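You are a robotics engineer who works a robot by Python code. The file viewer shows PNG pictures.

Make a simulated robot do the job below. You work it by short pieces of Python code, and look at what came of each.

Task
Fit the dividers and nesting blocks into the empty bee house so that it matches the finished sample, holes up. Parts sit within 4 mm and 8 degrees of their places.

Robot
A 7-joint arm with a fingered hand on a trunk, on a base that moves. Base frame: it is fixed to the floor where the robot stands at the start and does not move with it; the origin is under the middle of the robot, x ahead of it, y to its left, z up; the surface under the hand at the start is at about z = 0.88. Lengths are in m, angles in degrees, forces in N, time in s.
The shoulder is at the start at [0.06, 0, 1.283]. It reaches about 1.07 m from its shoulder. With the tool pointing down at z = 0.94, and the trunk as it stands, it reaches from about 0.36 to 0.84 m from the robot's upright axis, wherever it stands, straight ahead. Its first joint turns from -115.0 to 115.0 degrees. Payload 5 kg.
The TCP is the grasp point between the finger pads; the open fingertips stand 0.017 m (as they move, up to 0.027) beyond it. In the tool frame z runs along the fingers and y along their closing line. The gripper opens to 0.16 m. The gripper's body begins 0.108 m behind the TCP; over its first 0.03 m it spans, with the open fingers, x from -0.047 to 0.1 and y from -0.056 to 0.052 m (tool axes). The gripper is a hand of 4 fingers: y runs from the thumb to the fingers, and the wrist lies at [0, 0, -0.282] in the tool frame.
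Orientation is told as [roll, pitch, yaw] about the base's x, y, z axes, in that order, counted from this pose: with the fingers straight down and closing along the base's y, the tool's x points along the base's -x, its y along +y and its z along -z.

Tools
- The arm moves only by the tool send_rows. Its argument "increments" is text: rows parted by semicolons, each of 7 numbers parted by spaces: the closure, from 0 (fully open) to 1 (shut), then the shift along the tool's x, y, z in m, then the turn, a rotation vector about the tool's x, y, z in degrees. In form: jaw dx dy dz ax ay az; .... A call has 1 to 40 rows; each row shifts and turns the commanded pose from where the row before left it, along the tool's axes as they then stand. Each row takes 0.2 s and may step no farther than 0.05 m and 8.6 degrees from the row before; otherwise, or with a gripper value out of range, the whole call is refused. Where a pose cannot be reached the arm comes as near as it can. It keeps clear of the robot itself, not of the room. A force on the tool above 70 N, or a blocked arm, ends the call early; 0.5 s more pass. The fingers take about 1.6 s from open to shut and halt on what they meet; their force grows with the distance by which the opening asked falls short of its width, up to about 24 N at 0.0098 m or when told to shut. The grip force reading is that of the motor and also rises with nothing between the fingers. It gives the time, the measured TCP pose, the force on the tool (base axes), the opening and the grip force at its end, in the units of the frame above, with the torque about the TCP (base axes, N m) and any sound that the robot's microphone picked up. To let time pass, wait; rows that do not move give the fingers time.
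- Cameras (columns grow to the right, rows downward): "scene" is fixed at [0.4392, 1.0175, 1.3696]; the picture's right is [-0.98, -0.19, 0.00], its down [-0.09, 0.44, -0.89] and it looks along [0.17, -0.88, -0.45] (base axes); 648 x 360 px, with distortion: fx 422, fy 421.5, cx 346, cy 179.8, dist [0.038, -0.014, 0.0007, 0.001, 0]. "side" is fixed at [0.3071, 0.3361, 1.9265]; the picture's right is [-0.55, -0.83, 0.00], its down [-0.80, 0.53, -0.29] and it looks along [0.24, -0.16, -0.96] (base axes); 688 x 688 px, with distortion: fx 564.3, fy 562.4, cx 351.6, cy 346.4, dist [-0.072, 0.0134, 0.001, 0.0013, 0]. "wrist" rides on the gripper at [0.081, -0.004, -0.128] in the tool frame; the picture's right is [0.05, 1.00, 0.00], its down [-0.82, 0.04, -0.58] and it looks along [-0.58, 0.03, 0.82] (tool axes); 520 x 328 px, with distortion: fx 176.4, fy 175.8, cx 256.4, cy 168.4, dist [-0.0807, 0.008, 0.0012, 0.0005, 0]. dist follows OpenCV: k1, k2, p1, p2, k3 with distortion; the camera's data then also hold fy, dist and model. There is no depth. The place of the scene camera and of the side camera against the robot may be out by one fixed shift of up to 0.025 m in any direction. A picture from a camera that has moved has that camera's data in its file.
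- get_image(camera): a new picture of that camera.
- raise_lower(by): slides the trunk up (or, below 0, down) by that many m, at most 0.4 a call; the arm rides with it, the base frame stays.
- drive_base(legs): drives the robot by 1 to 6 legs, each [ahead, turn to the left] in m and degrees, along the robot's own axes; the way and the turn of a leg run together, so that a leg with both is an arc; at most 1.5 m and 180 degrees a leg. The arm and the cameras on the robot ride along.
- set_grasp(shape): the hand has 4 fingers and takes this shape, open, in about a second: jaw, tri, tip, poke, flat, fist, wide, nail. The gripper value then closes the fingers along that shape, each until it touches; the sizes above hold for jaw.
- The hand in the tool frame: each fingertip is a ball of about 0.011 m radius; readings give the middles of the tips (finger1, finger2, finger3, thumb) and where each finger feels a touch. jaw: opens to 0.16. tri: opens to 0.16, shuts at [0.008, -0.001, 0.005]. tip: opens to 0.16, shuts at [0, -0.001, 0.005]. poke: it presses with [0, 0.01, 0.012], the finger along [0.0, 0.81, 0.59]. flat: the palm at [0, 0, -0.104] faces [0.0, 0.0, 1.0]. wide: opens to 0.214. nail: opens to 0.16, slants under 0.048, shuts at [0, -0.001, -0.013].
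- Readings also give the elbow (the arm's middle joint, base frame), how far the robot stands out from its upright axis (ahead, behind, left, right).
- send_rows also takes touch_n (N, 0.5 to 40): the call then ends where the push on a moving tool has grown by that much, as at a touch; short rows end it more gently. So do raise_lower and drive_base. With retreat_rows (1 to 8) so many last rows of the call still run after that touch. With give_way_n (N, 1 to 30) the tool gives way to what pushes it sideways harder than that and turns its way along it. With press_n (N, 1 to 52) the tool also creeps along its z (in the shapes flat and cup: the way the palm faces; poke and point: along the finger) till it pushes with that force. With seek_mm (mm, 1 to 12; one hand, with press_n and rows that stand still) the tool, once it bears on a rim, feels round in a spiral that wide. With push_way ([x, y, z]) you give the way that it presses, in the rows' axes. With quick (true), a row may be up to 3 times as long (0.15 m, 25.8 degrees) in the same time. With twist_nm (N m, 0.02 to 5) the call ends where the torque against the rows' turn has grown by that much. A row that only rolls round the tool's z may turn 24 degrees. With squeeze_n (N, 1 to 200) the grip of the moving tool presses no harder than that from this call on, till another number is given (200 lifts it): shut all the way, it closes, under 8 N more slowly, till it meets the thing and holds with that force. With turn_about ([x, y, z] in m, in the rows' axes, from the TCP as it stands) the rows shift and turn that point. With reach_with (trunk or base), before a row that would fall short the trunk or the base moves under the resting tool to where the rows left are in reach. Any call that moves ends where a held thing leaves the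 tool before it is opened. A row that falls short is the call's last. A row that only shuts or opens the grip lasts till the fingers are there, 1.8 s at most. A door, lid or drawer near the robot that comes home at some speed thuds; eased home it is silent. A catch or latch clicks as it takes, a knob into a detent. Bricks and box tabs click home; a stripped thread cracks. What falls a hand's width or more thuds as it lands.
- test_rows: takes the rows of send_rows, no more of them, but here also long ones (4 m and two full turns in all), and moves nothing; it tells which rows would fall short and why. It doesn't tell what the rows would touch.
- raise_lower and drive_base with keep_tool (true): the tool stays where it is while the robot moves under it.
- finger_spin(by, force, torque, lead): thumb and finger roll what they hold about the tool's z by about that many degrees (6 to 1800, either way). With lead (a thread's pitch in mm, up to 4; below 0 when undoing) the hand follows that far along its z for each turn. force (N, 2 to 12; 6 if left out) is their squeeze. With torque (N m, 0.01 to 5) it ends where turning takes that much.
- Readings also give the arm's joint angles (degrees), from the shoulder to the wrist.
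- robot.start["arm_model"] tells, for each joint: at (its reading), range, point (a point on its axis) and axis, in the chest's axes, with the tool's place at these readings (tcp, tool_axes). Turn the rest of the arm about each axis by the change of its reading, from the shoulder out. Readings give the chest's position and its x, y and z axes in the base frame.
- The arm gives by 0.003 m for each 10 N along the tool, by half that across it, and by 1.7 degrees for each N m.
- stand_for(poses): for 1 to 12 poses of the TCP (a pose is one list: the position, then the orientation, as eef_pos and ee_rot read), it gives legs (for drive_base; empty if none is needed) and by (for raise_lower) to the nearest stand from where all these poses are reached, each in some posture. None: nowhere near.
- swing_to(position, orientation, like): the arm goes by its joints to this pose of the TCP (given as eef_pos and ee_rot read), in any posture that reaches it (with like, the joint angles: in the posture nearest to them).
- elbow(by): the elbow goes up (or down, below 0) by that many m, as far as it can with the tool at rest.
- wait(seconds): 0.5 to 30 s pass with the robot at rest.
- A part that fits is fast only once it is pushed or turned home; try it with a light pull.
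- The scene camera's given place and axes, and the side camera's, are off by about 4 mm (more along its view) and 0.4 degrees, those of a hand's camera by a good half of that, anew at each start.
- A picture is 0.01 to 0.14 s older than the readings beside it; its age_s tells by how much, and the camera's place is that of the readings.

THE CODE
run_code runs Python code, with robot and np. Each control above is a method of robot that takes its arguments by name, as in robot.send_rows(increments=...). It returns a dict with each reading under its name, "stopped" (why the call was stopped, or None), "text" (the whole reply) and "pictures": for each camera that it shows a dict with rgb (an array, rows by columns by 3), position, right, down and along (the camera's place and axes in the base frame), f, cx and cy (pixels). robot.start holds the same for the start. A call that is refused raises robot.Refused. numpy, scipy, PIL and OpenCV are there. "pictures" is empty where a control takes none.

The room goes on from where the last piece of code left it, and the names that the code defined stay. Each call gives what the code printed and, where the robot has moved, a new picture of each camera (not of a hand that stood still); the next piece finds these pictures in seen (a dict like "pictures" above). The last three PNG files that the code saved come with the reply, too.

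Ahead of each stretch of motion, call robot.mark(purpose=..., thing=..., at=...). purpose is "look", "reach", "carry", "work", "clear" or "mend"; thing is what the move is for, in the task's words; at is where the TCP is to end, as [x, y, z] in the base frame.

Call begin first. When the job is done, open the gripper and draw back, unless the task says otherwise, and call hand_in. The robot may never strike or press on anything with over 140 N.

Request:
begin()

```text
The code runs in /workdir/runs/start0.
time: 0.0
eef_pos: [0.4606, -0.248, 1.1474]
ee_rot: [0.0, -0.1, 0.0]
ft_force: [0.3, -0.1, -0.5]
wrist_torque: [0.02, 0.03, -0.01]
gripper_width: 0.1598
finger_force: 0.0
shape: jaw
fingertips: [[0.0302, 0.0895, 0.007], [-0.0004, 0.0893, 0.0064], [-0.0304, 0.0902, 0.0069], [-0.0001, -0.092, 0.0038]]
joint angles: [18.2, 15.9, -15.4, 113.6, -10.6, 59.8, -142.5]
elbow: [0.1934, -0.0536, 1.6462]
trunk travel left (down, up): [-0.892, 0.098]
robot x, y, heading: [0.003, 0.0028, 0.2]
stands out: [0.528, 0.302, 0.345, 0.356]
chest position: [0.0003, -0.0001, 1.2819]
chest axes: [[1.0, 0.0, 0.0], [0.0, 1.0, 0.0], [0.0, 0.0, 1.0]]
at 0 s; pictures: scene, wrist, side
```

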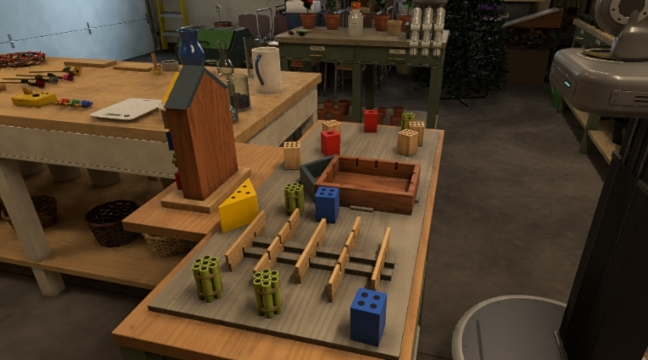

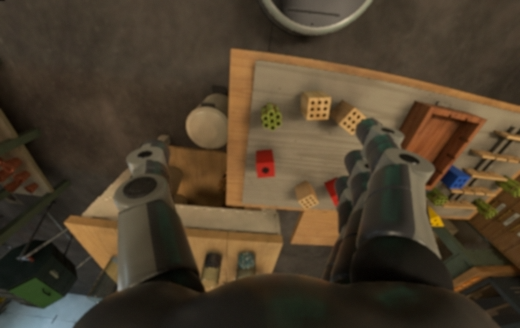

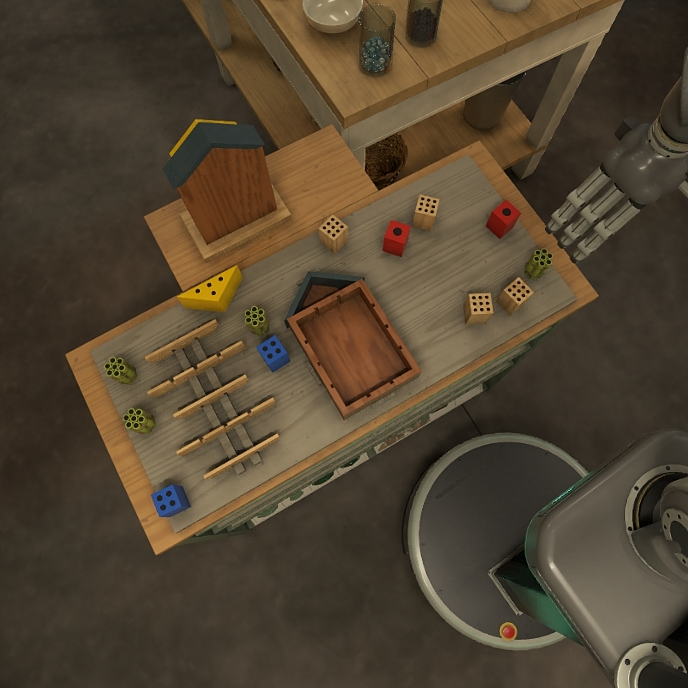

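```python
import cv2, json
from PIL import Image
st=robot.start
for k,v in st.items():
    if k!='pictures': print(k, v)
P=st['pictures']
for c in P:
    print(c,{k:(v if k!='rgb' else v.shape) for k,v in P[c].items()})
def save(name,img,box=None,s=1):
    if box: img=img[box[1]:box[3],box[0]:box[2]]
    img=cv2.resize(img,None,fx=s,fy=s,interpolation=cv2.INTER_CUBIC)
    Image.fromarray(img).save(name)
save('a.png',P['side']['rgb'],(60,240,440,560),3.5)
save('b.png',P['scene']['rgb'],(110,50,460,360),4)
save('c.png',P['side']['rgb'],(140,100,600,360),3)
```

```text
stopped None
text time: 0.0
eef_pos: [0.4606, -0.248, 1.1474]
ee_rot: [0.0, -0.1, 0.0]
ft_force: [0.3, -0.1, -0.5]
wrist_torque: [0.02, 0.03, -0.01]
gripper_width: 0.1598
finger_force: 0.0
shape: jaw
fingertips: [[0.0302, 0.0895, 0.007], [-0.0004, 0.0893, 0.0064], [-0.0304, 0.0902, 0.0069], [-0.0001, -0.092, 0.0038]]
joint angles: [18.2, 15.9, -15.4, 113.6, -10.6, 59.8, -142.5]
elbow: [0.1934, -0.0536, 1.6462]
trunk travel left (down, up): [-0.892, 0.098]
robot x, y, heading: [0.003, 0.0028, 0.2]
stands out: [0.528, 0.302, 0.345, 0.356]
chest position: [0.0003, -0.0001, 1.2819]
chest axes: [[1.0, 0.0, 0.0], [0.0, 1.0, 0.0], [0.0, 0.0, 1.0]]
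time 0.0
eef_pos [0.4606, -0.248, 1.1474]
ee_rot [0.0, -0.1, 0.0]
ft_force [0.3, -0.1, -0.5]
wrist_torque [0.02, 0.03, -0.01]
gripper_width 0.1598
finger_force 0.0
shape jaw
fingertips [[0.0302, 0.0895, 0.007], [-0.0004, 0.0893, 0.0064], [-0.0304, 0.0902, 0.0069], [-0.0001, -0.092, 0.0038]]
joint angles [18.2, 15.9, -15.4, 113.6, -10.6, 59.8, -142.5]
elbow [0.1934, -0.0536, 1.6462]
trunk travel left (down, up) [-0.892, 0.098]
robot x, y, heading [0.003, 0.0028, 0.2]
stands out [0.528, 0.302, 0.345, 0.356]
chest position [0.0003, -0.0001, 1.2819]
chest axes [[1.0, 0.0, 0.0], [0.0, 1.0, 0.0], [0.0, 0.0, 1.0]]
arm_model {'at': [18.22, 15.92, -15.42, 113.57, -10.63, 59.84, -142.52], 'range': [[-112.0, 112.0], [-18.0, 155.0], [-147.0, 147.0], [2.0, 147.0], [-164.0, 164.0], [-164.0, 164.0], [-172.0, 172.0]], 'point': [[0.06, 0.0, -0.0999], [0.0599, 0.0, 0.0001], [0.0902, -0.0099, 0.1117], [0.1922, -0.0546, 0.3617], [0.2931, -0.1245, 0.3135], [0.4607, -0.2483, 0.1459], [0.4607, -0.2483, 0.0759]], 'axis': [[0.0, 0.0, -1.0], [0.3127, 0.9498, 0.0], [0.2604, -0.0858, 0.9617], [0.5443, 0.8357, -0.0729], [0.6268, -0.4629, -0.6268], [0.6878, 0.5269, -0.4994], [0.0007, 0.0006, -1.0]], 'slides': [False, False, False, False, False, False, False], 'tcp': [0.4609, -0.2481, -0.1358], 'tool_axes': [[-1.0, 0.0004, -0.0007], [0.0004, 1.0, 0.0006], [0.0007, 0.0006, -1.0]]}
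scene {'position': array([0.4392, 1.0175, 1.3696]), 'right': array([-0.9816, -0.1911,  0.    ]), 'down': array([-0.0864,  0.4437, -0.892 ]), 'along': array([ 0.1705, -0.8756, -0.452 ]), 'f': 422.0, 'cx': 346.0, 'cy': 179.8, 'fy': 421.5, 'dist': array([ 0.038 , -0.014 ,  0.0007,  0.001 ,  0.    ]), 'model': 'radial', 'age_s': 0.102, 'rgb': (360, 648, 3)}
wrist {'position': array([ 0.3812, -0.2512,  1.2747]), 'right': array([-5.260e-02,  9.986e-01, -5.000e-04]), 'down': array([0.8153, 0.0433, 0.5775]), 'along': array([ 0.5767,  0.03  , -0.8164]), 'f': 176.4, 'cx': 256.4, 'cy': 168.4, 'fy': 175.8, 'dist': array([-0.0807,  0.008 ,  0.0012,  0.0005,  0.    ]), 'model': 'radial', 'age_s': 0.018, 'rgb': (328, 520, 3)}
side {'position': array([0.3071, 0.3361, 1.9265]), 'right': array([-0.553 , -0.8332,  0.    ]), 'down': array([-0.7974,  0.5292, -0.29  ]), 'along': array([ 0.2416, -0.1604, -0.957 ]), 'f': 564.3, 'cx': 351.6, 'cy': 346.4, 'fy': 562.4, 'dist': array([-0.072 ,  0.0134,  0.001 ,  0.0013,  0.    ]), 'model': 'radial', 'age_s': 0.086, 'rgb': (688, 688, 3)}
at 0 s; pictures: a.png, b.png, c.png
```

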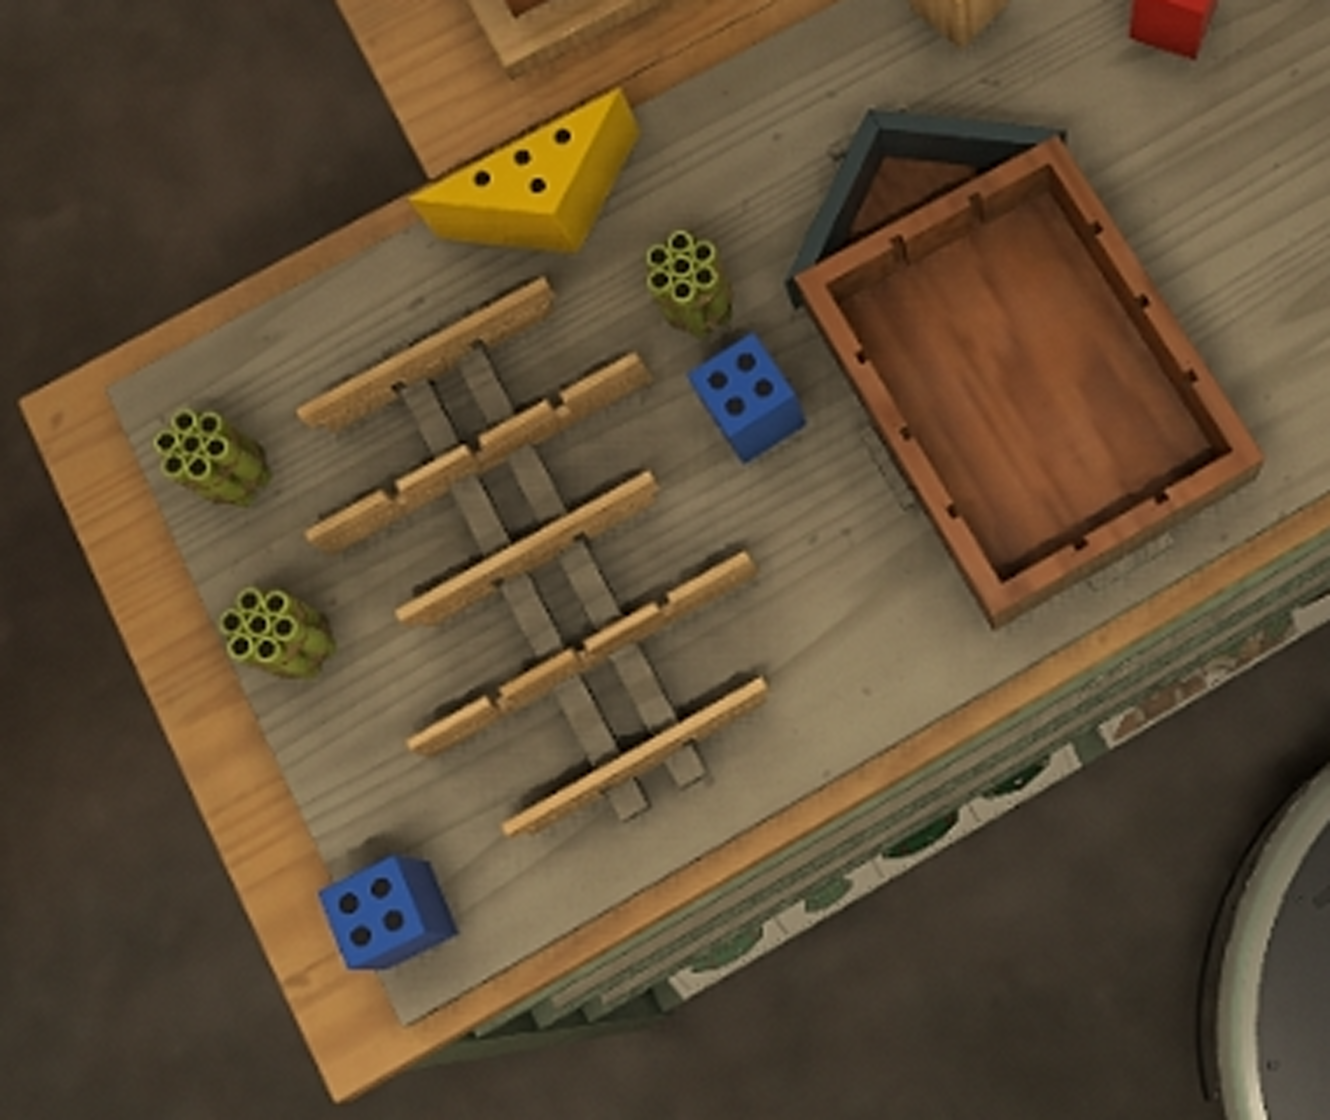

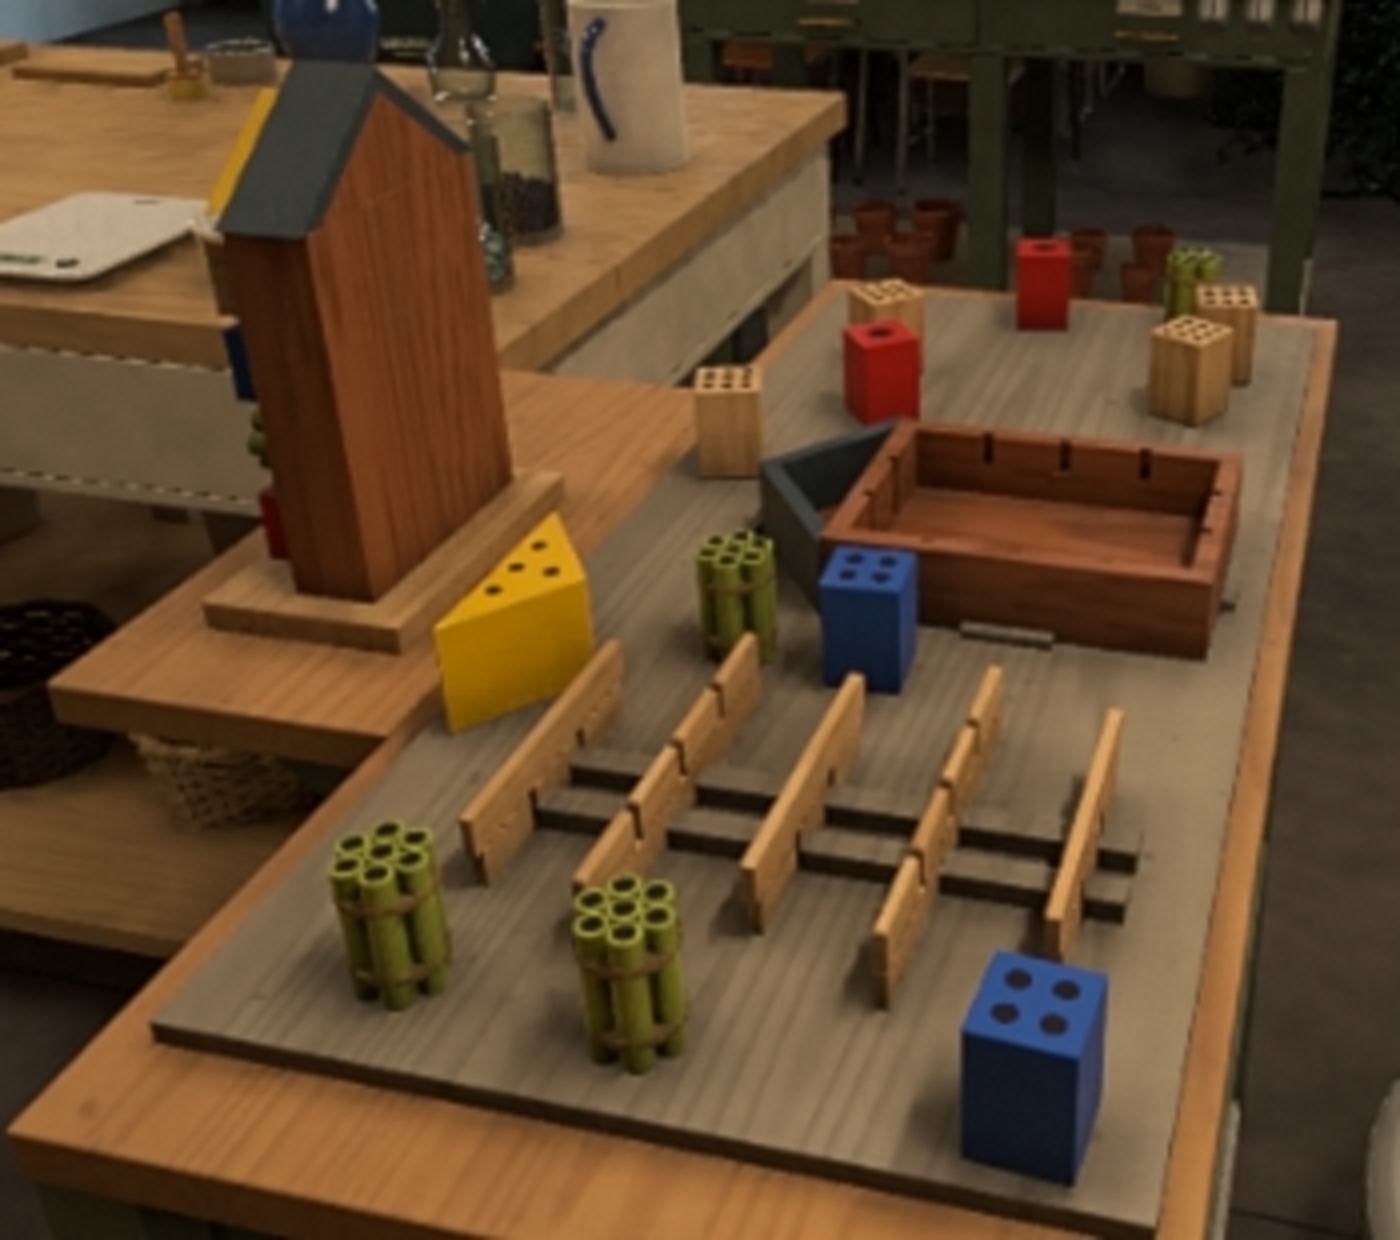

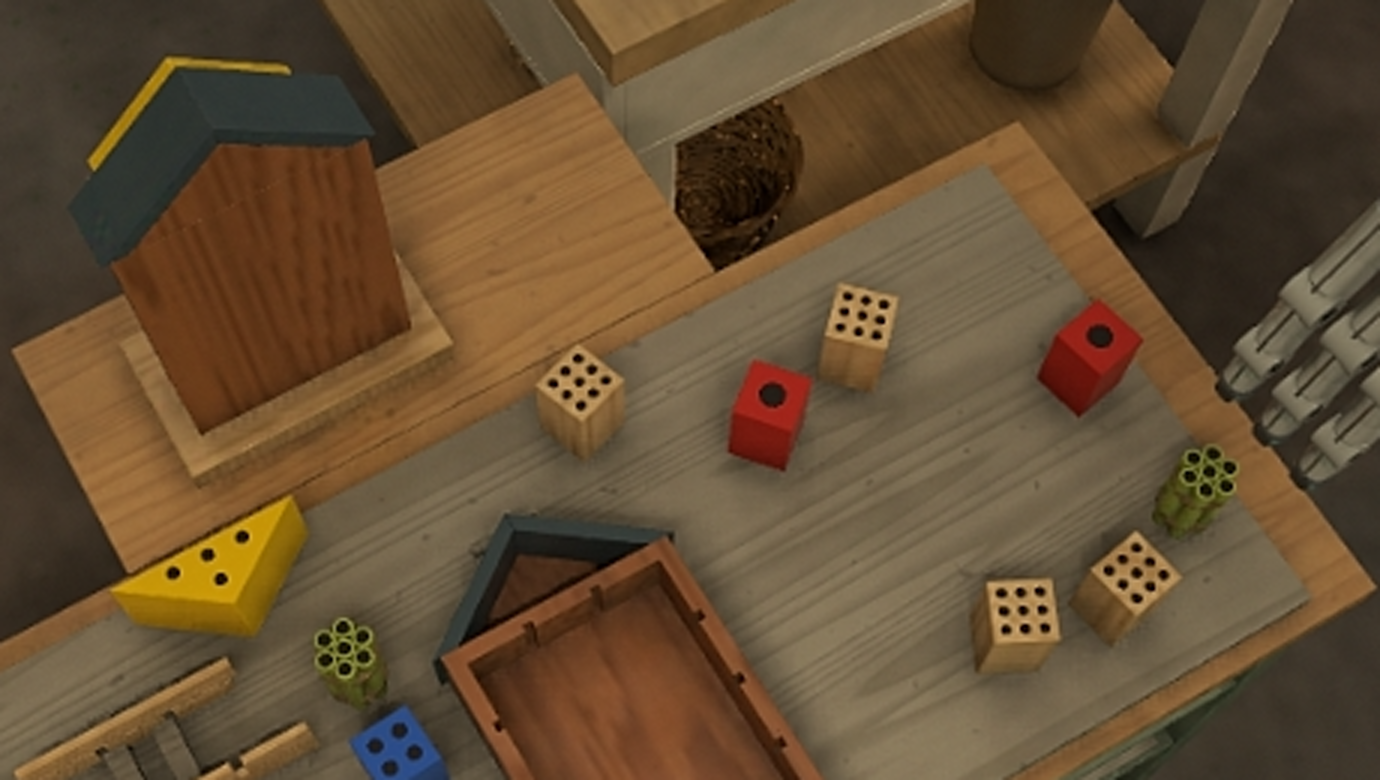

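```python
from scipy.spatial.transform import Rotation as Rot
from scipy.optimize import least_squares
np.set_printoptions(precision=4,suppress=True,linewidth=160)
def Kof(c): return np.array([[c['f'],0,c['cx']],[0,c['fy'],c['cy']],[0,0,1.]])
def Rof(c):
    M=np.array([c['right'],c['down'],c['along']],float)
    u,s,vt=np.linalg.svd(M); return u@vt
def proj(c,X):
    X=np.atleast_2d(np.array(X,float))
    Y=(X-c['position'])@Rof(c).T
    x=Y[:,0]/Y[:,2]; y=Y[:,1]/Y[:,2]
    k1,k2,p1,p2,k3=c['dist']; r2=x*x+y*y
    d=1+k1*r2+k2*r2*r2+k3*r2**3
    xd=x*d+2*p1*x*y+p2*(r2+2*x*x); yd=y*d+p1*(r2+2*y*y)+2*p2*x*y
    return np.c_[c['f']*xd+c['cx'],c['fy']*yd+c['cy']]
def ray(c,uv):
    uv=np.array(uv,float).reshape(-1,1,2)
    n=cv2.undistortPointsIter(uv,Kof(c),np.array(c['dist'],float),None,None,(cv2.TERM_CRITERIA_COUNT|cv2.TERM_CRITERIA_EPS,100,1e-10)).reshape(-1,2)
    d=np.c_[n,np.ones(len(n))]@Rof(c)
    return d/np.linalg.norm(d,axis=1,keepdims=True)
def onz(c,uv,z):
    d=ray(c,uv); t=(z-c['position'][2])/d[:,2]
    return c['position']+d*t[:,None]
def tri(obs):
    A=np.zeros((3,3)); b=np.zeros(3)
    for c,uv in obs:
        d=ray(c,uv)[0]; M=np.eye(3)-np.outer(d,d); A+=M; b+=M@c['position']
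    X=np.linalg.solve(A,b)
    return X,[proj(c,X)[0]-np.array(uv) for c,uv in obs]
# zoom px -> image px
def unz(p,box,s): return ((np.array(p,float)+0.5)/s-0.5)+np.array(box[:2])
S0,C0,W0=P['side'],P['scene'],P['wrist']
A=lambda *p: unz(p,(60,240),3.5); B=lambda *p: unz(p,(110,50),4); Cc=lambda *p: unz(p,(140,100),3)
pairs={'house NL':(A(995,600),B(1213,582)),'house NR':(A(1262,462),B(1243,455)),'house FL':(A(796,275),B(824,540)),'house FR':(A(1058,138),B(905,420)),
'board corner FL':(A(107,388),B(153,1024)),'board NL':(A(405,1024),B(1157,1228)),'table FL':(A(19,402),B(9,1132)),
'blueA':(A(371,911),B(1036,1001)),'blueB':(A(741,384),B(869,567)),'gr1':(A(191,444),B(383,851)),'gr2':(A(258,625),B(624,908)),'gr3':(A(681,266),B(736,547)),
'red1':(Cc(772,395),B(882,332)),'red2':(Cc(1099,336),B(1044,246)),'yelL':(A(411,200),B(436,630)),'yelR':(A(620,89),B(557,514)),
'roofpeak back':(Cc(213,130),B(372,68)),'roofpeak front':(Cc(176,70),B(292,64)),'sample base':(Cc(195,476),B(400,628)),'sample base2':(Cc(452,344),B(561,475))}
for k,(a,b) in pairs.items():
    X,e=tri([(S0,a),(C0,b)]); print(k,X,np.round(e,1).tolist())
```

```text
house NL [0.4556 0.25   0.953 ] [[1.7, 3.1], [-2.9, -0.8]]
house NR [0.443  0.0983 0.9561] [[0.8, 1.3], [-1.1, -0.3]]
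house FL [0.6601 0.2413 0.9518] [[1.1, 1.5], [-1.5, -0.6]]
house FR [0.6487 0.0845 0.9558] [[0.8, 1.1], [-1.0, -0.3]]
board corner FL [0.8357 0.5878 0.9011] [[0.8, 0.7], [-1.3, -0.4]]
board NL [0.4496 0.6101 0.901 ] [[0.8, 1.7], [-2.4, -0.8]]
table FL [0.8626 0.6364 0.89  ] [[0.6, 0.5], [-1.1, -0.3]]
blueA [0.4954 0.5812 0.9653] [[0.7, 1.3], [-1.8, -0.6]]
blueB [0.6206 0.2971 0.9686] [[0.8, 1.1], [-1.1, -0.4]]
gr1 [0.7509 0.5484 0.9656] [[0.8, 0.8], [-1.2, -0.4]]
gr2 [0.6488 0.5625 0.9653] [[0.6, 0.7], [-1.1, -0.4]]
gr3 [0.6921 0.2899 0.9692] [[0.9, 1.1], [-1.1, -0.4]]
red1 [ 0.6877 -0.0215  0.9719] [[0.9, 1.3], [-1.0, -0.4]]
red2 [ 0.6065 -0.2199  0.9745] [[0.9, 1.3], [-1.0, -0.3]]
yelL [0.8066 0.39   0.9649] [[0.5, 0.6], [-0.7, -0.3]]
yelR [0.799  0.2656 0.9658] [[0.8, 0.9], [-1.0, -0.4]]
roofpeak back [0.8955 0.2109 1.1844] [[0.2, 0.2], [-0.2, -0.1]]
roofpeak front [0.9412 0.2088 1.1839] [[0.2, 0.2], [-0.2, -0.1]]
sample base [0.8761 0.3076 0.9109] [[0.8, 0.8], [-1.0, -0.4]]
sample base2 [0.8648 0.1141 0.9123] [[0.6, 0.7], [-0.7, -0.3]]
at 0 s; pictures: none, as the robot has not moved
```

```python
save('a.png',W0['rgb'],(220,40,520,250),5)
img=S0['rgb'].copy()
def Rtool(rpy): return Rot.from_euler('xyz',rpy,degrees=True).as_matrix()@np.diag([-1,1,-1.])
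tips=np.array(st['fingertips'])@Rtool(st['ee_rot']).T+st['eef_pos']
print(tips,proj(S0,tips))
save('b.png',S0['rgb'],(520,100,688,290),7)
save('c.png',C0['rgb'],(270,95,440,225),8)
```

```text
[[ 0.4304 -0.1585  1.1403]
 [ 0.461  -0.1587  1.141 ]
 [ 0.491  -0.1578  1.1406]
 [ 0.4607 -0.34    1.1436]] [[574.2908 261.3047]
 [561.8786 246.1188]
 [549.0968 232.1356]
 [646.384  191.2152]]
at 0 s; pictures: a.png, b.png, c.png
```

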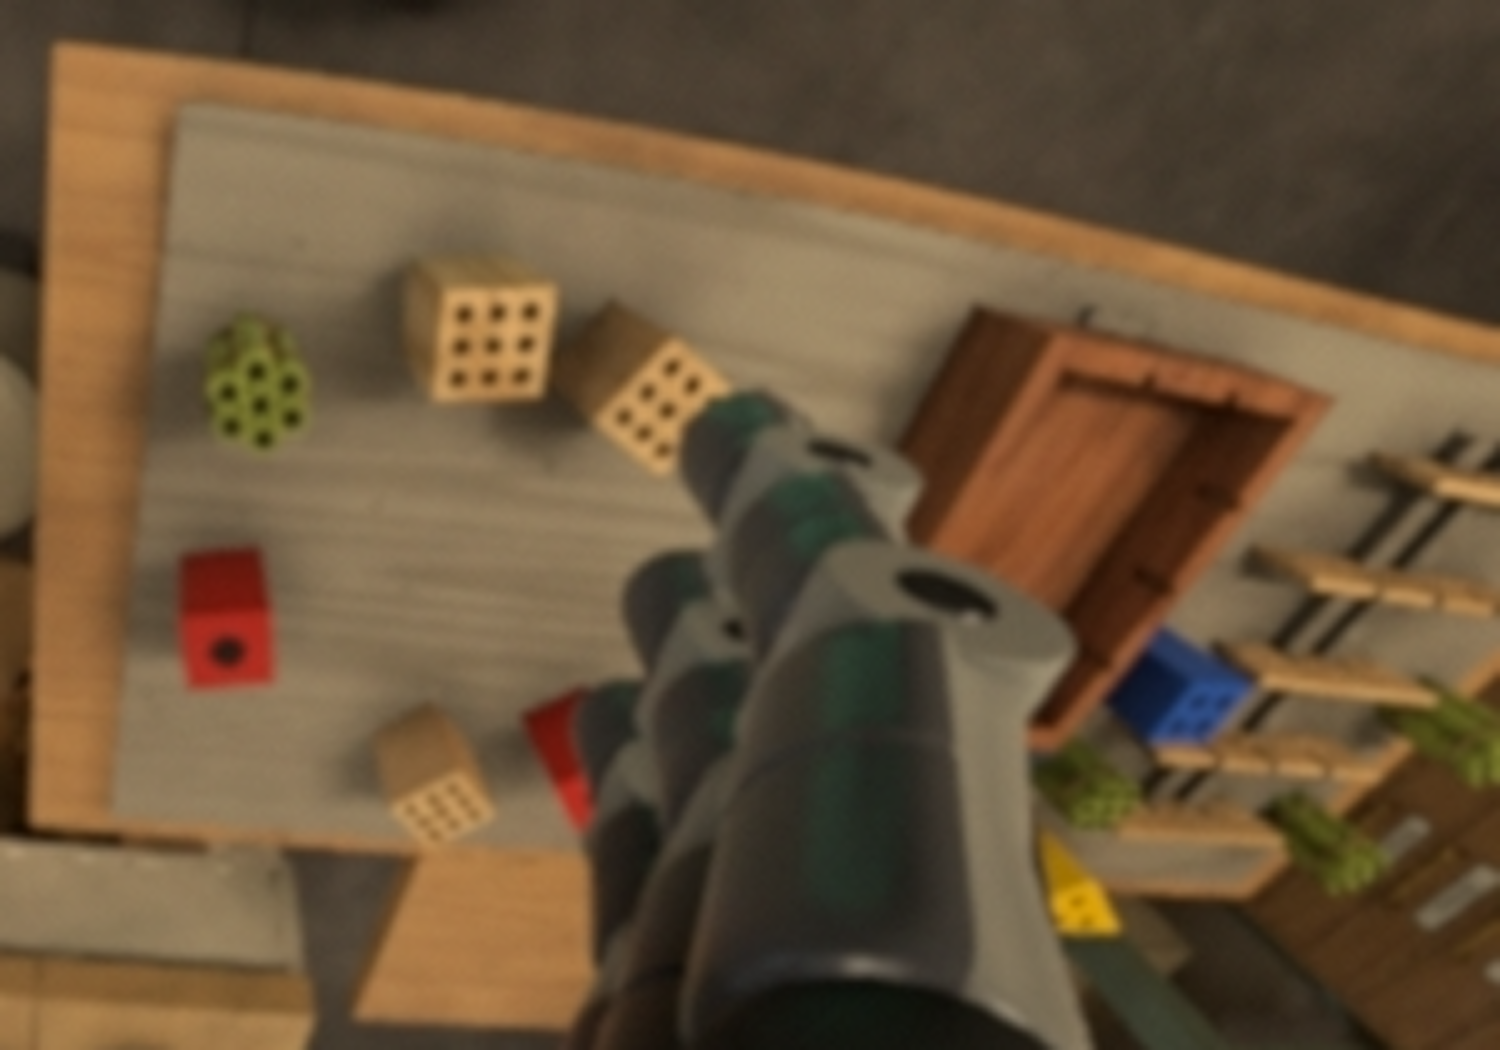

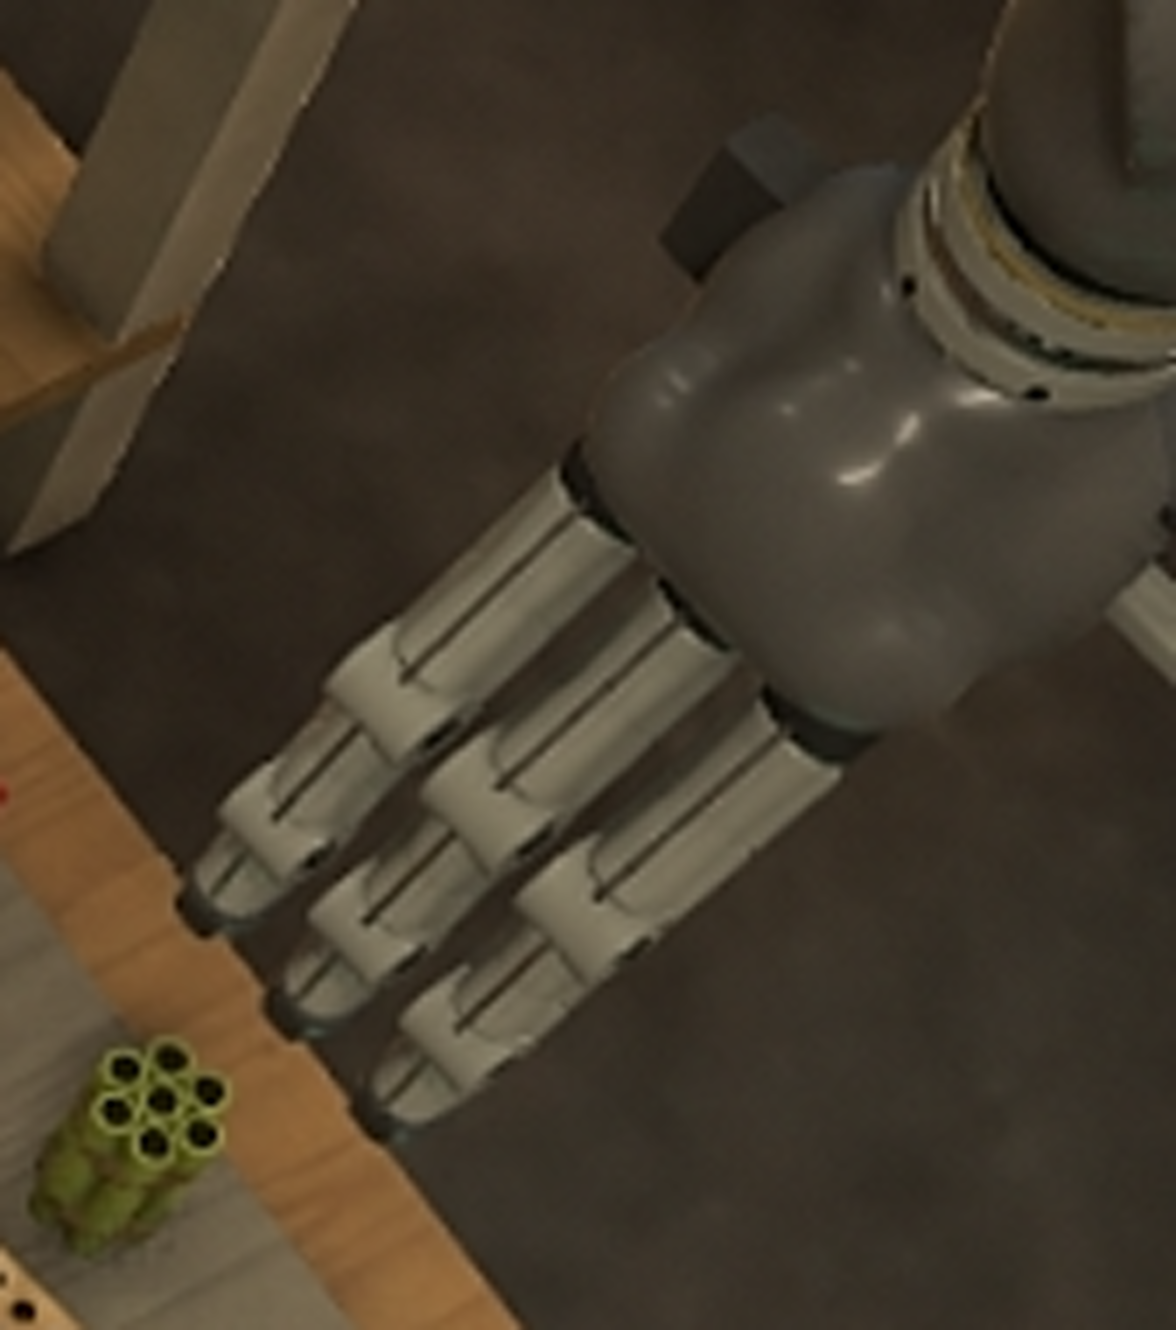

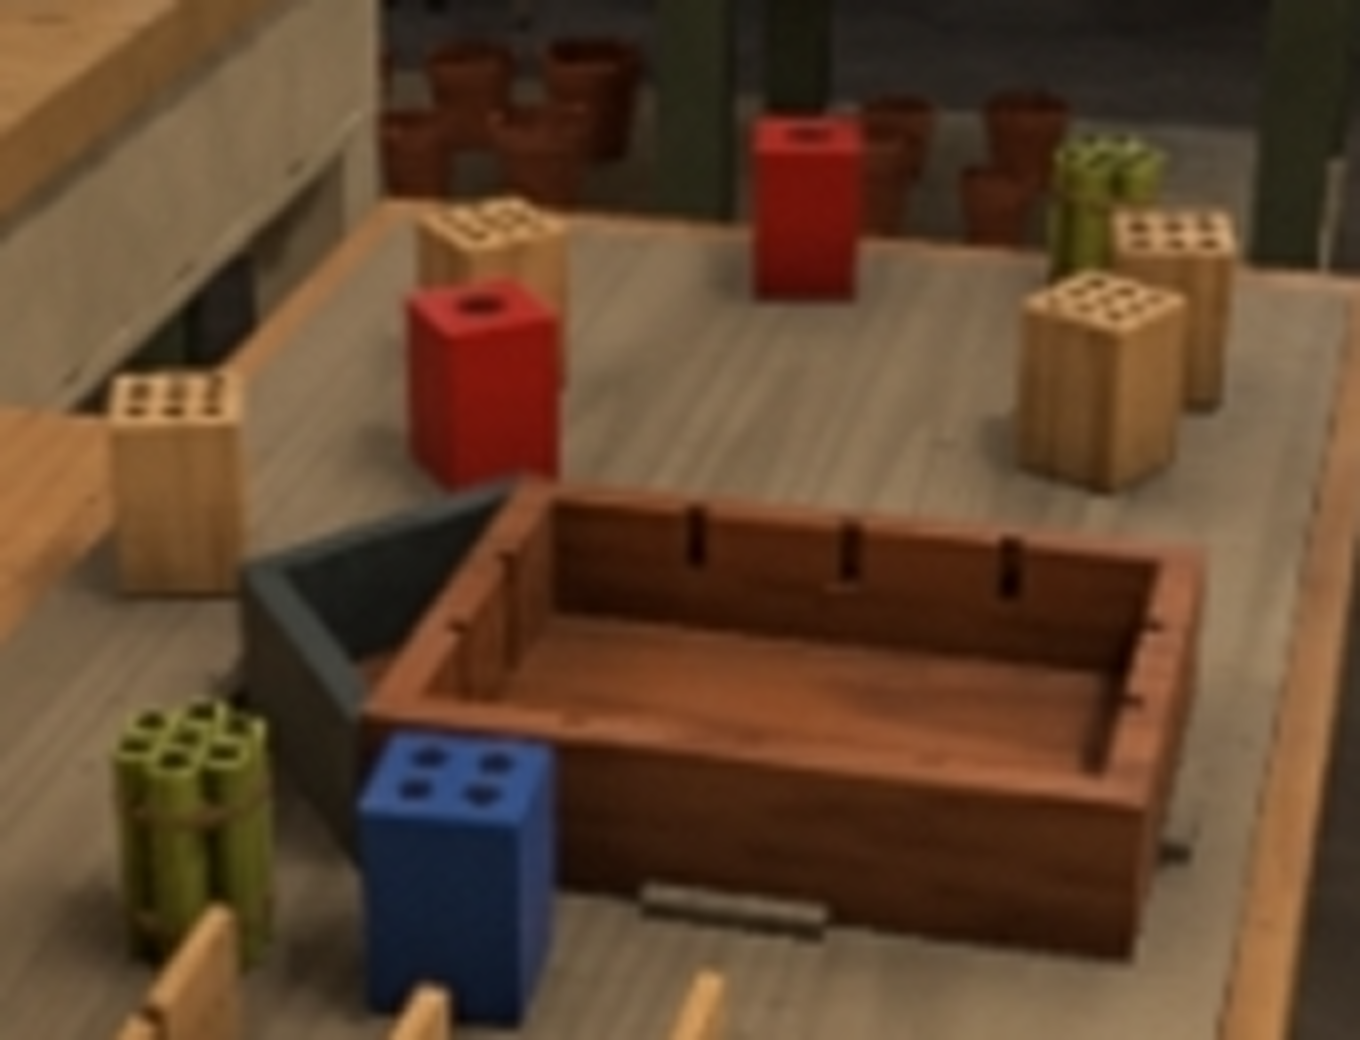

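```python
from scipy import ndimage as ndi
def lum(img): return img.astype(float).max(axis=2)
def blobs(img,center,rad,n,sig=1.3,mind=2.5):
    g=lum(img); s=8
    x0,y0=int(center[0]-rad-6),int(center[1]-rad-6)
    sub=g[y0:y0+2*int(rad)+13,x0:x0+2*int(rad)+13]
    up=cv2.resize(sub,None,fx=s,fy=s,interpolation=cv2.INTER_CUBIC)
    L=ndi.gaussian_laplace(up,sig*s)
    mx=(L==ndi.maximum_filter(L,int(mind*s)*2+1))
    ys,xs=np.nonzero(mx); p=np.c_[(xs+.5)/s-.5+x0,(ys+.5)/s-.5+y0]
    ok=np.linalg.norm(p-center,axis=1)<rad
    p=p[ok]; v=L[ys,xs][ok]; o=np.argsort(-v)[:n]
    return p[o]
blk={'blueA':(A(371,911),4,10,2.2),'blueB':(A(741,384),4,10,2.1),'gr1':(A(191,444),7,10,1.5),'gr2':(A(258,625),7,10,1.5),'gr3':(A(681,266),7,10,1.5),'gr4':(Cc(1209,472),7,10,1.5),
'red1':(Cc(772,395),1,4,3),'red2':(Cc(1099,336),1,4,3),'tan1':(Cc(579,382),9,10,1.3),'tan2':(Cc(862,315),9,10,1.3),'tan3':(Cc(1022,609),9,11,1.3),'tan4':(Cc(1137,573),9,11,1.3),'yel':(A(525,165),4,15,1.7)}
holes={}
for k,(c,n,r,sg) in blk.items():
    h=blobs(S0['rgb'],c,r,n,sg); holes[k]=h
    X=onz(S0,h,0.967)
    print(k,h.mean(0),X.mean(0)); print('   ',np.round((X-X.mean(0))[:,:2]*1000,1).tolist())
Wz=lambda *p: unz(p,(220,40),5)
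wh={}
for k,(c,n,r,sg) in {'gr4':(Wz(260,404),7,9,1.5),'red2':(Wz(227,652),1,3,2.5),'tan4':(Wz(493,345),9,11,1.5),'tan3':(Wz(668,411),1,2,1.5),'tan2':(Wz(441,808),1,2,1.2)}.items():
    wh[k]=blobs(W0['rgb'],c,r,n,sg); print(k,wh[k].mean(0),c)
```

```text
blueA [165.5312 500.1875] [0.4974 0.5811 0.967 ]
    [[-9.3, -7.2], [-7.2, 9.4], [9.2, 7.2], [7.3, -9.4]]
blueB [271.125  349.3438] [0.6239 0.2975 0.967 ]
    [[-8.4, 8.3], [-8.1, -8.5], [8.3, -8.3], [8.2, 8.5]]
gr1 [114.0982 366.5268] [0.7524 0.5488 0.967 ]
    [[8.6, 10.3], [12.9, -2.6], [-4.6, 12.5], [-12.8, 2.4], [-8.5, -10.2], [0.0, -0.2], [4.3, -12.3]]
gr2 [133.1875 418.0625] [0.6504 0.5625 0.967 ]
    [[-4.8, 12.2], [-13.0, 2.1], [-0.1, -0.2], [-8.1, -10.4], [4.5, -12.3], [8.4, 10.5], [13.2, -1.9]]
gr3 [254.1518 315.6339] [0.6958 0.2901 0.967 ]
    [[-11.6, 6.3], [0.1, -0.1], [11.9, -6.0], [11.2, 7.0], [-11.1, -6.9], [-0.5, 12.9], [0.1, -13.1]]
gr4 [542.8304 256.8304] [ 0.4977 -0.223   0.967 ]
    [[-4.5, -12.6], [-13.5, -2.6], [8.5, -10.1], [0.4, 0.1], [-8.3, 10.0], [4.5, 12.6], [13.0, 2.6]]
red1 [396.9375 231.1875] [ 0.6931 -0.0235  0.967 ]
    [[0.0, 0.0]]
red2 [506.1875 211.6875] [ 0.6119 -0.225   0.967 ]
    [[0.0, 0.0]]
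tan1 [332.6736 226.8819] [0.7685 0.0732 0.967 ]
    [[-14.6, 8.3], [11.6, 3.0], [8.2, 14.5], [14.7, -8.4], [-11.6, -3.0], [3.2, -11.5], [-0.1, 0.1], [-3.1, 11.6], [-8.3, -14.6]]
tan2 [426.9514 204.8264] [ 0.7083 -0.1051  0.967 ]
    [[-1.0, -16.7], [-8.1, 8.9], [-8.8, -7.9], [8.8, 7.8], [0.8, 16.8], [-16.7, 0.8], [0.2, -0.1], [16.8, -0.8], [7.9, -8.7]]
tan3 [480.5347 303.0625] [ 0.4884 -0.0668  0.967 ]
    [[-10.0, 6.2], [6.0, 10.1], [-4.3, 16.2], [16.3, 4.2], [-6.1, -10.1], [10.2, -5.9], [-16.3, -4.2], [4.2, -16.4], [-0.0, -0.0]]
tan4 [518.3542 290.5347] [ 0.4695 -0.1406  0.967 ]
    [[-13.2, 10.4], [-11.8, -1.4], [-1.3, 11.8], [10.5, 13.4], [-0.1, -0.1], [-10.3, -13.3], [13.1, -10.4], [1.2, -11.6], [11.8, 1.3]]
yel [209.9062 286.5625] [0.7909 0.3294 0.967 ]
    [[-13.9, 0.8], [3.2, -24.0], [6.1, 23.5], [4.6, -0.2]]
gr4 [271.6339 120.7054] [271.6 120.4]
red2 [265.0625 169.8125] [265. 170.]
tan4 [318.2292 108.5764] [318.2 108.6]
tan3 [352.9375 121.5625] [353.2 121.8]
tan2 [306.5625 199.9375] [307.8 201.2]
at 0 s; pictures: none, as the robot has not moved
```

```python
C8=lambda *p: unz(p,(270,95),8)
def blobs2(img,center,sig):
    # anisotropic refine of one dark hole
    g=lum(img); s=8; r=10
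    x0,y0=int(center[0])-r,int(center[1])-r
    up=cv2.resize(g[y0:y0+2*r+1,x0:x0+2*r+1],None,fx=s,fy=s,interpolation=cv2.INTER_CUBIC)
    sx,sy=sig
    L=ndi.gaussian_filter(up,(sy*s,sx*s),order=(2,0))*sy*sy+ndi.gaussian_filter(up,(sy*s,sx*s),order=(0,2))*sx*sx
    yy,xx=np.mgrid[:L.shape[0],:L.shape[1]]; px=(xx+.5)/s-.5+x0; py=(yy+.5)/s-.5+y0
    L[np.hypot(px-center[0],py-center[1])>1.6]=-1e9
    i=np.unravel_index(np.argmax(L),L.shape); return np.array([px[i],py[i]])
sc={}
sc['blueA']=np.mean([blobs2(C0['rgb'],B(*p),(2.3,1.8)) for p in [(1018,979),(1066,990),(1005,1014),(1053,1024)]],0)
sc['blueB']=np.mean([blobs2(C0['rgb'],C8(*p),(1.6,1)) for p in [(429,757),(494,763),(415,789),(481,794)]],0)
sc['gr1']=blobs2(C0['rgb'],B(383,851),(1.7,1.2)); sc['gr2']=blobs2(C0['rgb'],B(624,908),(1.8,1.3)); sc['gr3']=blobs2(C0['rgb'],C8(189,736),(1.4,.8))
sc['red1']=blobs2(C0['rgb'],C8(481,304),(2,1)); sc['red2']=blobs2(C0['rgb'],C8(808,135),(2,.9))
sc['tan1']=C8(178,397); sc['tan2']=C8(493,223); sc['tan3']=C8(1105,299); sc['tan4']=C8(1174,233)
sc['yel']=np.mean([blobs2(C0['rgb'],B(*p),(1.4,1)) for p in [(539,545),(516,567),(493,590),(552,571)]],0)
cams={'S':S0,'C':C0,'W0':W0}
OBS=[] # (cam, point, uv, sigma)
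for k in holes: OBS.append(('S',k,holes[k].mean(0),0.12))
for k in sc: OBS.append(('C',k,sc[k],0.35 if k.startswith('tan') else 0.2))
for k in ['gr4','red2','tan4','tan3']: OBS.append(('W0',k,wh[k].mean(0),0.2))
OBS.append(('W0','tan2',Wz(441,808),0.5))
OBS+= [('W0','blueB',Wz(1203,713),0.7),('W0','yel',Wz(1078,910),1.0)]
OBS+= [('S','hNL',A(995,598),0.7),('C','hNL',C8(1145,808),0.5),('W0','hNL',Wz(1335,398),0.7),
       ('S','hNR',A(1262,461),0.5),('C','hNR',C8(1205,552),0.5),('W0','hNR',Wz(1058,330),0.7),
       ('S','hFL',A(796,275),0.5),('C','hFL',C8(362,712),0.6),
       ('S','hFR',A(1058,138),0.5),('C','hFR',C8(522,478),0.6),
       ('S','bFL',A(107,388),0.5),('C','bFL',B(153,1024),0.5),
       ('S','bFR',Cc(989,167),0.5),('W0','bFR',Wz(112,808),0.7),
       ('S','bNR',Cc(1308,595),0.6),('W0','bNR',Wz(180,103),0.6),
       ('S','tFR',Cc(1018,122),0.5),('W0','tFR',Wz(28,826),0.7),('C','tFR',C8(385,200),0.7),
       ('S','tNR',Cc(1375,586),0.5),('W0','tNR',Wz(54,42),0.5),
       ('S','tFL',A(19,402),0.5),('C','tFL',B(9,1132),0.5)]
S7=lambda *p: unz(p,(520,100),7)
FIX=[('S',tips[2],S7(218,893),0.8),('S',tips[1],S7(308,993),0.8),('S',tips[0],S7(394,1097),0.8)]
groups={'top':list(holes),'rim':['hNL','hNR','hFL','hFR'],'board':['bFL','bFR','bNR'],'table':['tFR','tNR','tFL']}
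def adj(c,dt,dr):
    R=Rot.from_rotvec(dr).as_matrix(); d=dict(c)
    d['position']=c['position']+dt
    M=Rof(c)
    d['right'],d['down'],d['along']=(R@M.T).T
    return d
def adjw(c,dt,dr):
    M=Rof(c); return adj(c,M.T@dt,M.T@dr)
def getcams(x):
    sh=x[0:3]; out={}
    for k,c in cams.items():
        if k=='S': out[k]=adj(c,sh+x[3:6],x[6:9])
        elif k=='C': out[k]=adj(c,sh+x[9:12],x[12:15])
        else: out[k]=adjw(c,x[15:18],x[18:21])
    return out
def BA(verbose=True):
    names=sorted({o[1] for o in OBS})
    X0=[]
    for n in names:
        ob=[(cams[o[0]],o[2]) for o in OBS if o[1]==n]
        X0.append(tri(ob)[0] if len(ob)>1 else onz(ob[0][0],ob[0][1],0.96)[0])
    wk=[k for k in cams if k[0]=='W']
    nw=6*len(wk)
    x0=np.r_[np.zeros(21+nw),np.ravel(X0)]
    def gc(x):
        cs=getcams(x)
        for i,k in enumerate(wk): cs[k]=adj(cs[k],x[21+6*i:24+6*i],x[24+6*i:27+6*i])
        return cs
    def res(x):
        cs=gc(x); X=dict(zip(names,x[21+nw:].reshape(-1,3))); r=[]
        for c,n,uv,s in OBS: r+=list((proj(cs[c],X[n])[0]-uv)/s)
        for c,p,uv,s in FIX: r+=list((proj(cs[c],p)[0]-uv)/s)
        for g,l in groups.items():
            z=np.array([X[n][2] for n in l if n in X]); r+=list((z-z.mean())/0.0003)
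        r+=list(x[0:3]/0.015)+list(x[3:6]/0.004)+list(x[6:9]/0.006)+list(x[9:12]/0.004)+list(x[12:15]/0.006)+list(x[15:18]/0.002)+list(x[18:21]/0.004)
        for i in range(len(wk)): r+=list(x[21+6*i:24+6*i]/0.0004)+list(x[24+6*i:27+6*i]/0.001)
        return np.array(r)
    s=least_squares(res,x0,x_scale=0.001,loss='soft_l1',f_scale=2)
    cov=np.linalg.inv(s.jac.T@s.jac); sd=np.sqrt(np.diag(cov))
    X=dict(zip(names,s.x[21+nw:].reshape(-1,3))); cs=gc(s.x)
    if verbose:
        print('cost',s.cost,len(s.fun)); print('shift',s.x[:3],'S',s.x[3:6],np.degrees(s.x[6:9]),'C',s.x[9:12],np.degrees(s.x[12:15]),'W',s.x[15:18],np.degrees(s.x[18:21]))
        for i,n in enumerate(names): print(n,X[n],np.round(sd[21+nw+3*i:24+nw+3*i]*1000,1),[(o[0],np.round(proj(cs[o[0]],X[n])[0]-o[2],1).tolist()) for o in OBS if o[1]==n])
        for c,p,uv,sg in FIX: print('fix',c,proj(cs[c],p)[0]-uv)
    return s.x,cs,X
xc,CS,PT=BA()
```

```text
cost 25.817890641909326 166
shift [-0.0003 -0.0013 -0.0072] S [-0.0009  0.0023 -0.0001] [ 0.1239  0.1055 -0.0681] C [ 0.0008 -0.0024 -0.0004] [ 0.2843 -0.1219  0.126 ] W [-0.0019 -0.0009 -0.0021] [-0.1918  0.0076 -0.031 ]
bFL [0.8334 0.5904 0.8953] [3.5 4.5 3.2] [('S', [0.2, 0.3]), ('C', [-0.2, -0.1])]
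bFR [ 0.7786 -0.2781  0.8953] [2.9 2.7 3.2] [('S', [-0.1, 0.2]), ('W0', [-0.5, 0.5])]
bNR [ 0.4001 -0.2541  0.8953] [1.4 2.2 3.2] [('S', [0.3, 0.5]), ('W0', [-0.0, 0.5])]
blueA [0.4949 0.5841 0.9589] [2.3 4.2 2.7] [('S', [0.0, 0.0]), ('C', [-0.0, -0.0])]
blueB [0.621  0.3002 0.9589] [1.9 2.8 2.7] [('S', [-0.0, -0.0]), ('C', [0.1, 0.0]), ('W0', [0.1, 0.4])]
gr1 [0.7498 0.5514 0.959 ] [2.9 4.2 2.7] [('S', [0.0, 0.0]), ('C', [-0.1, -0.0])]
gr2 [0.6479 0.5653 0.959 ] [2.6 4.2 2.7] [('S', [-0.0, -0.0]), ('C', [0.0, 0.0])]
gr3 [0.6927 0.2927 0.9589] [2.2 2.8 2.7] [('S', [-0.0, -0.0]), ('C', [0.0, 0.0])]
gr4 [ 0.494  -0.2194  0.9591] [1.1 1.8 2.7] [('S', [-0.1, 0.0]), ('W0', [-0.2, -0.1])]
hFL [0.6607 0.244  0.9438] [2.2 2.7 2.9] [('S', [0.1, -0.0]), ('C', [-0.1, 0.2])]
hFR [0.65   0.0861 0.9438] [2.  2.2 2.9] [('S', [-0.2, -0.3]), ('C', [0.7, 0.5])]
hNL [0.4543 0.2548 0.9438] [1.7 2.8 2.9] [('S', [0.2, 3.6]), ('C', [-0.7, -0.5]), ('W0', [-0.4, -0.1])]
hNR [0.4435 0.0992 0.9438] [1.3 2.1 2.9] [('S', [0.1, -0.1]), ('C', [0.2, 0.1]), ('W0', [0.3, 0.5])]
red1 [ 0.6895 -0.0207  0.959 ] [1.9 1.7 2.7] [('S', [-0.0, -0.0]), ('C', [0.0, 0.1])]
red2 [ 0.6079 -0.2219  0.9588] [1.5 1.9 2.7] [('S', [0.0, -0.0]), ('C', [-0.0, -0.1]), ('W0', [0.1, 0.1])]
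tFL [0.8602 0.6389 0.8846] [3.7 4.7 3.3] [('S', [0.1, 0.0]), ('C', [-0.0, 0.0])]
tFR [ 0.8041 -0.3277  0.8846] [3.1 3.1 3.3] [('S', [0.1, -0.4]), ('W0', [1.1, -0.6]), ('C', [0.2, 0.1])]
tNR [ 0.3815 -0.3027  0.8846] [1.4 2.4 3.3] [('S', [0.2, 0.3]), ('W0', [-0.0, 0.3])]
tan1 [0.7648 0.0759 0.959 ] [2.4 2.  2.7] [('S', [0.0, 0.0]), ('C', [-0.2, 0.1])]
tan2 [ 0.7044 -0.1022  0.9589] [2.  1.7 2.7] [('S', [0.0, 0.0]), ('C', [-0.2, -0.0]), ('W0', [0.4, 0.8])]
tan3 [ 0.485  -0.0638  0.9589] [1.1 1.5 2.7] [('S', [0.0, -0.1]), ('C', [-0.1, 0.2]), ('W0', [0.1, -0.1])]
tan4 [ 0.4659 -0.1374  0.959 ] [1.  1.6 2.7] [('S', [-0.0, 0.0]), ('C', [-0.1, -0.2]), ('W0', [-0.1, -0.1])]
yel [0.7879 0.3319 0.9588] [2.7 3.1 2.7] [('S', [-0.0, 0.0]), ('C', [0.1, -0.1]), ('W0', [-2.6, 1.3])]
fix S [0.094  0.0234]
fix S [ 0.143  -0.2076]
fix S [0.3908 0.206 ]
at 0 s; pictures: none, as the robot has not moved
```

```python
g=lambda im,gam=0.6: (255*(im/255.)**gam).astype(np.uint8)
save('a.png',g(S0['rgb']),(140,290,620,660),2.8)
save('b.png',g(C0['rgb']),(360,100,648,360),4)
for z in [0.2,0.25,0.3,0.35]:
    print(z,onz(CS['S'],[(406,540),(500,433),(510,647),(430,470)],z)[:,:2].round(3).tolist())
poses=[[0.75,0.551,0.955,0,0,-90],[0.608,-0.222,0.955,0,0,-90],[0.788,0.332,0.955,0,0,-90],[0.48,0.17,0.955,0,0,-90],[0.48,0.17,1.05,0,0,-90],[1.08,0.21,1.17,0,35,180]]
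print(robot.stand_for(poses=poses))
print(Rtool([0,35,180]))
```

```text
0.2 [[0.158, 0.247], [0.254, -0.171], [-0.242, 0.172], [0.283, 0.072]]
0.25 [[0.163, 0.25], [0.256, -0.157], [-0.226, 0.177], [0.284, 0.08]]
0.3 [[0.167, 0.253], [0.257, -0.142], [-0.21, 0.181], [0.285, 0.087]]
0.35 [[0.171, 0.255], [0.259, -0.127], [-0.194, 0.186], [0.285, 0.095]]
{'stopped': None, 'text': 'legs: [[0.0, 10.6], [1.2209, 0.0], [0.0, -100.6]]\nby: -0.1', 'legs': [[0.0, 10.6], [1.2209, 0.0], [0.0, -100.6]], 'by': -0.1, 'pictures': {}}
[[ 0.8192 -0.      0.5736]
 [-0.     -1.     -0.    ]
 [ 0.5736  0.     -0.8192]]
at 0 s; pictures: scene, wrist, side, a.png, b.png
```

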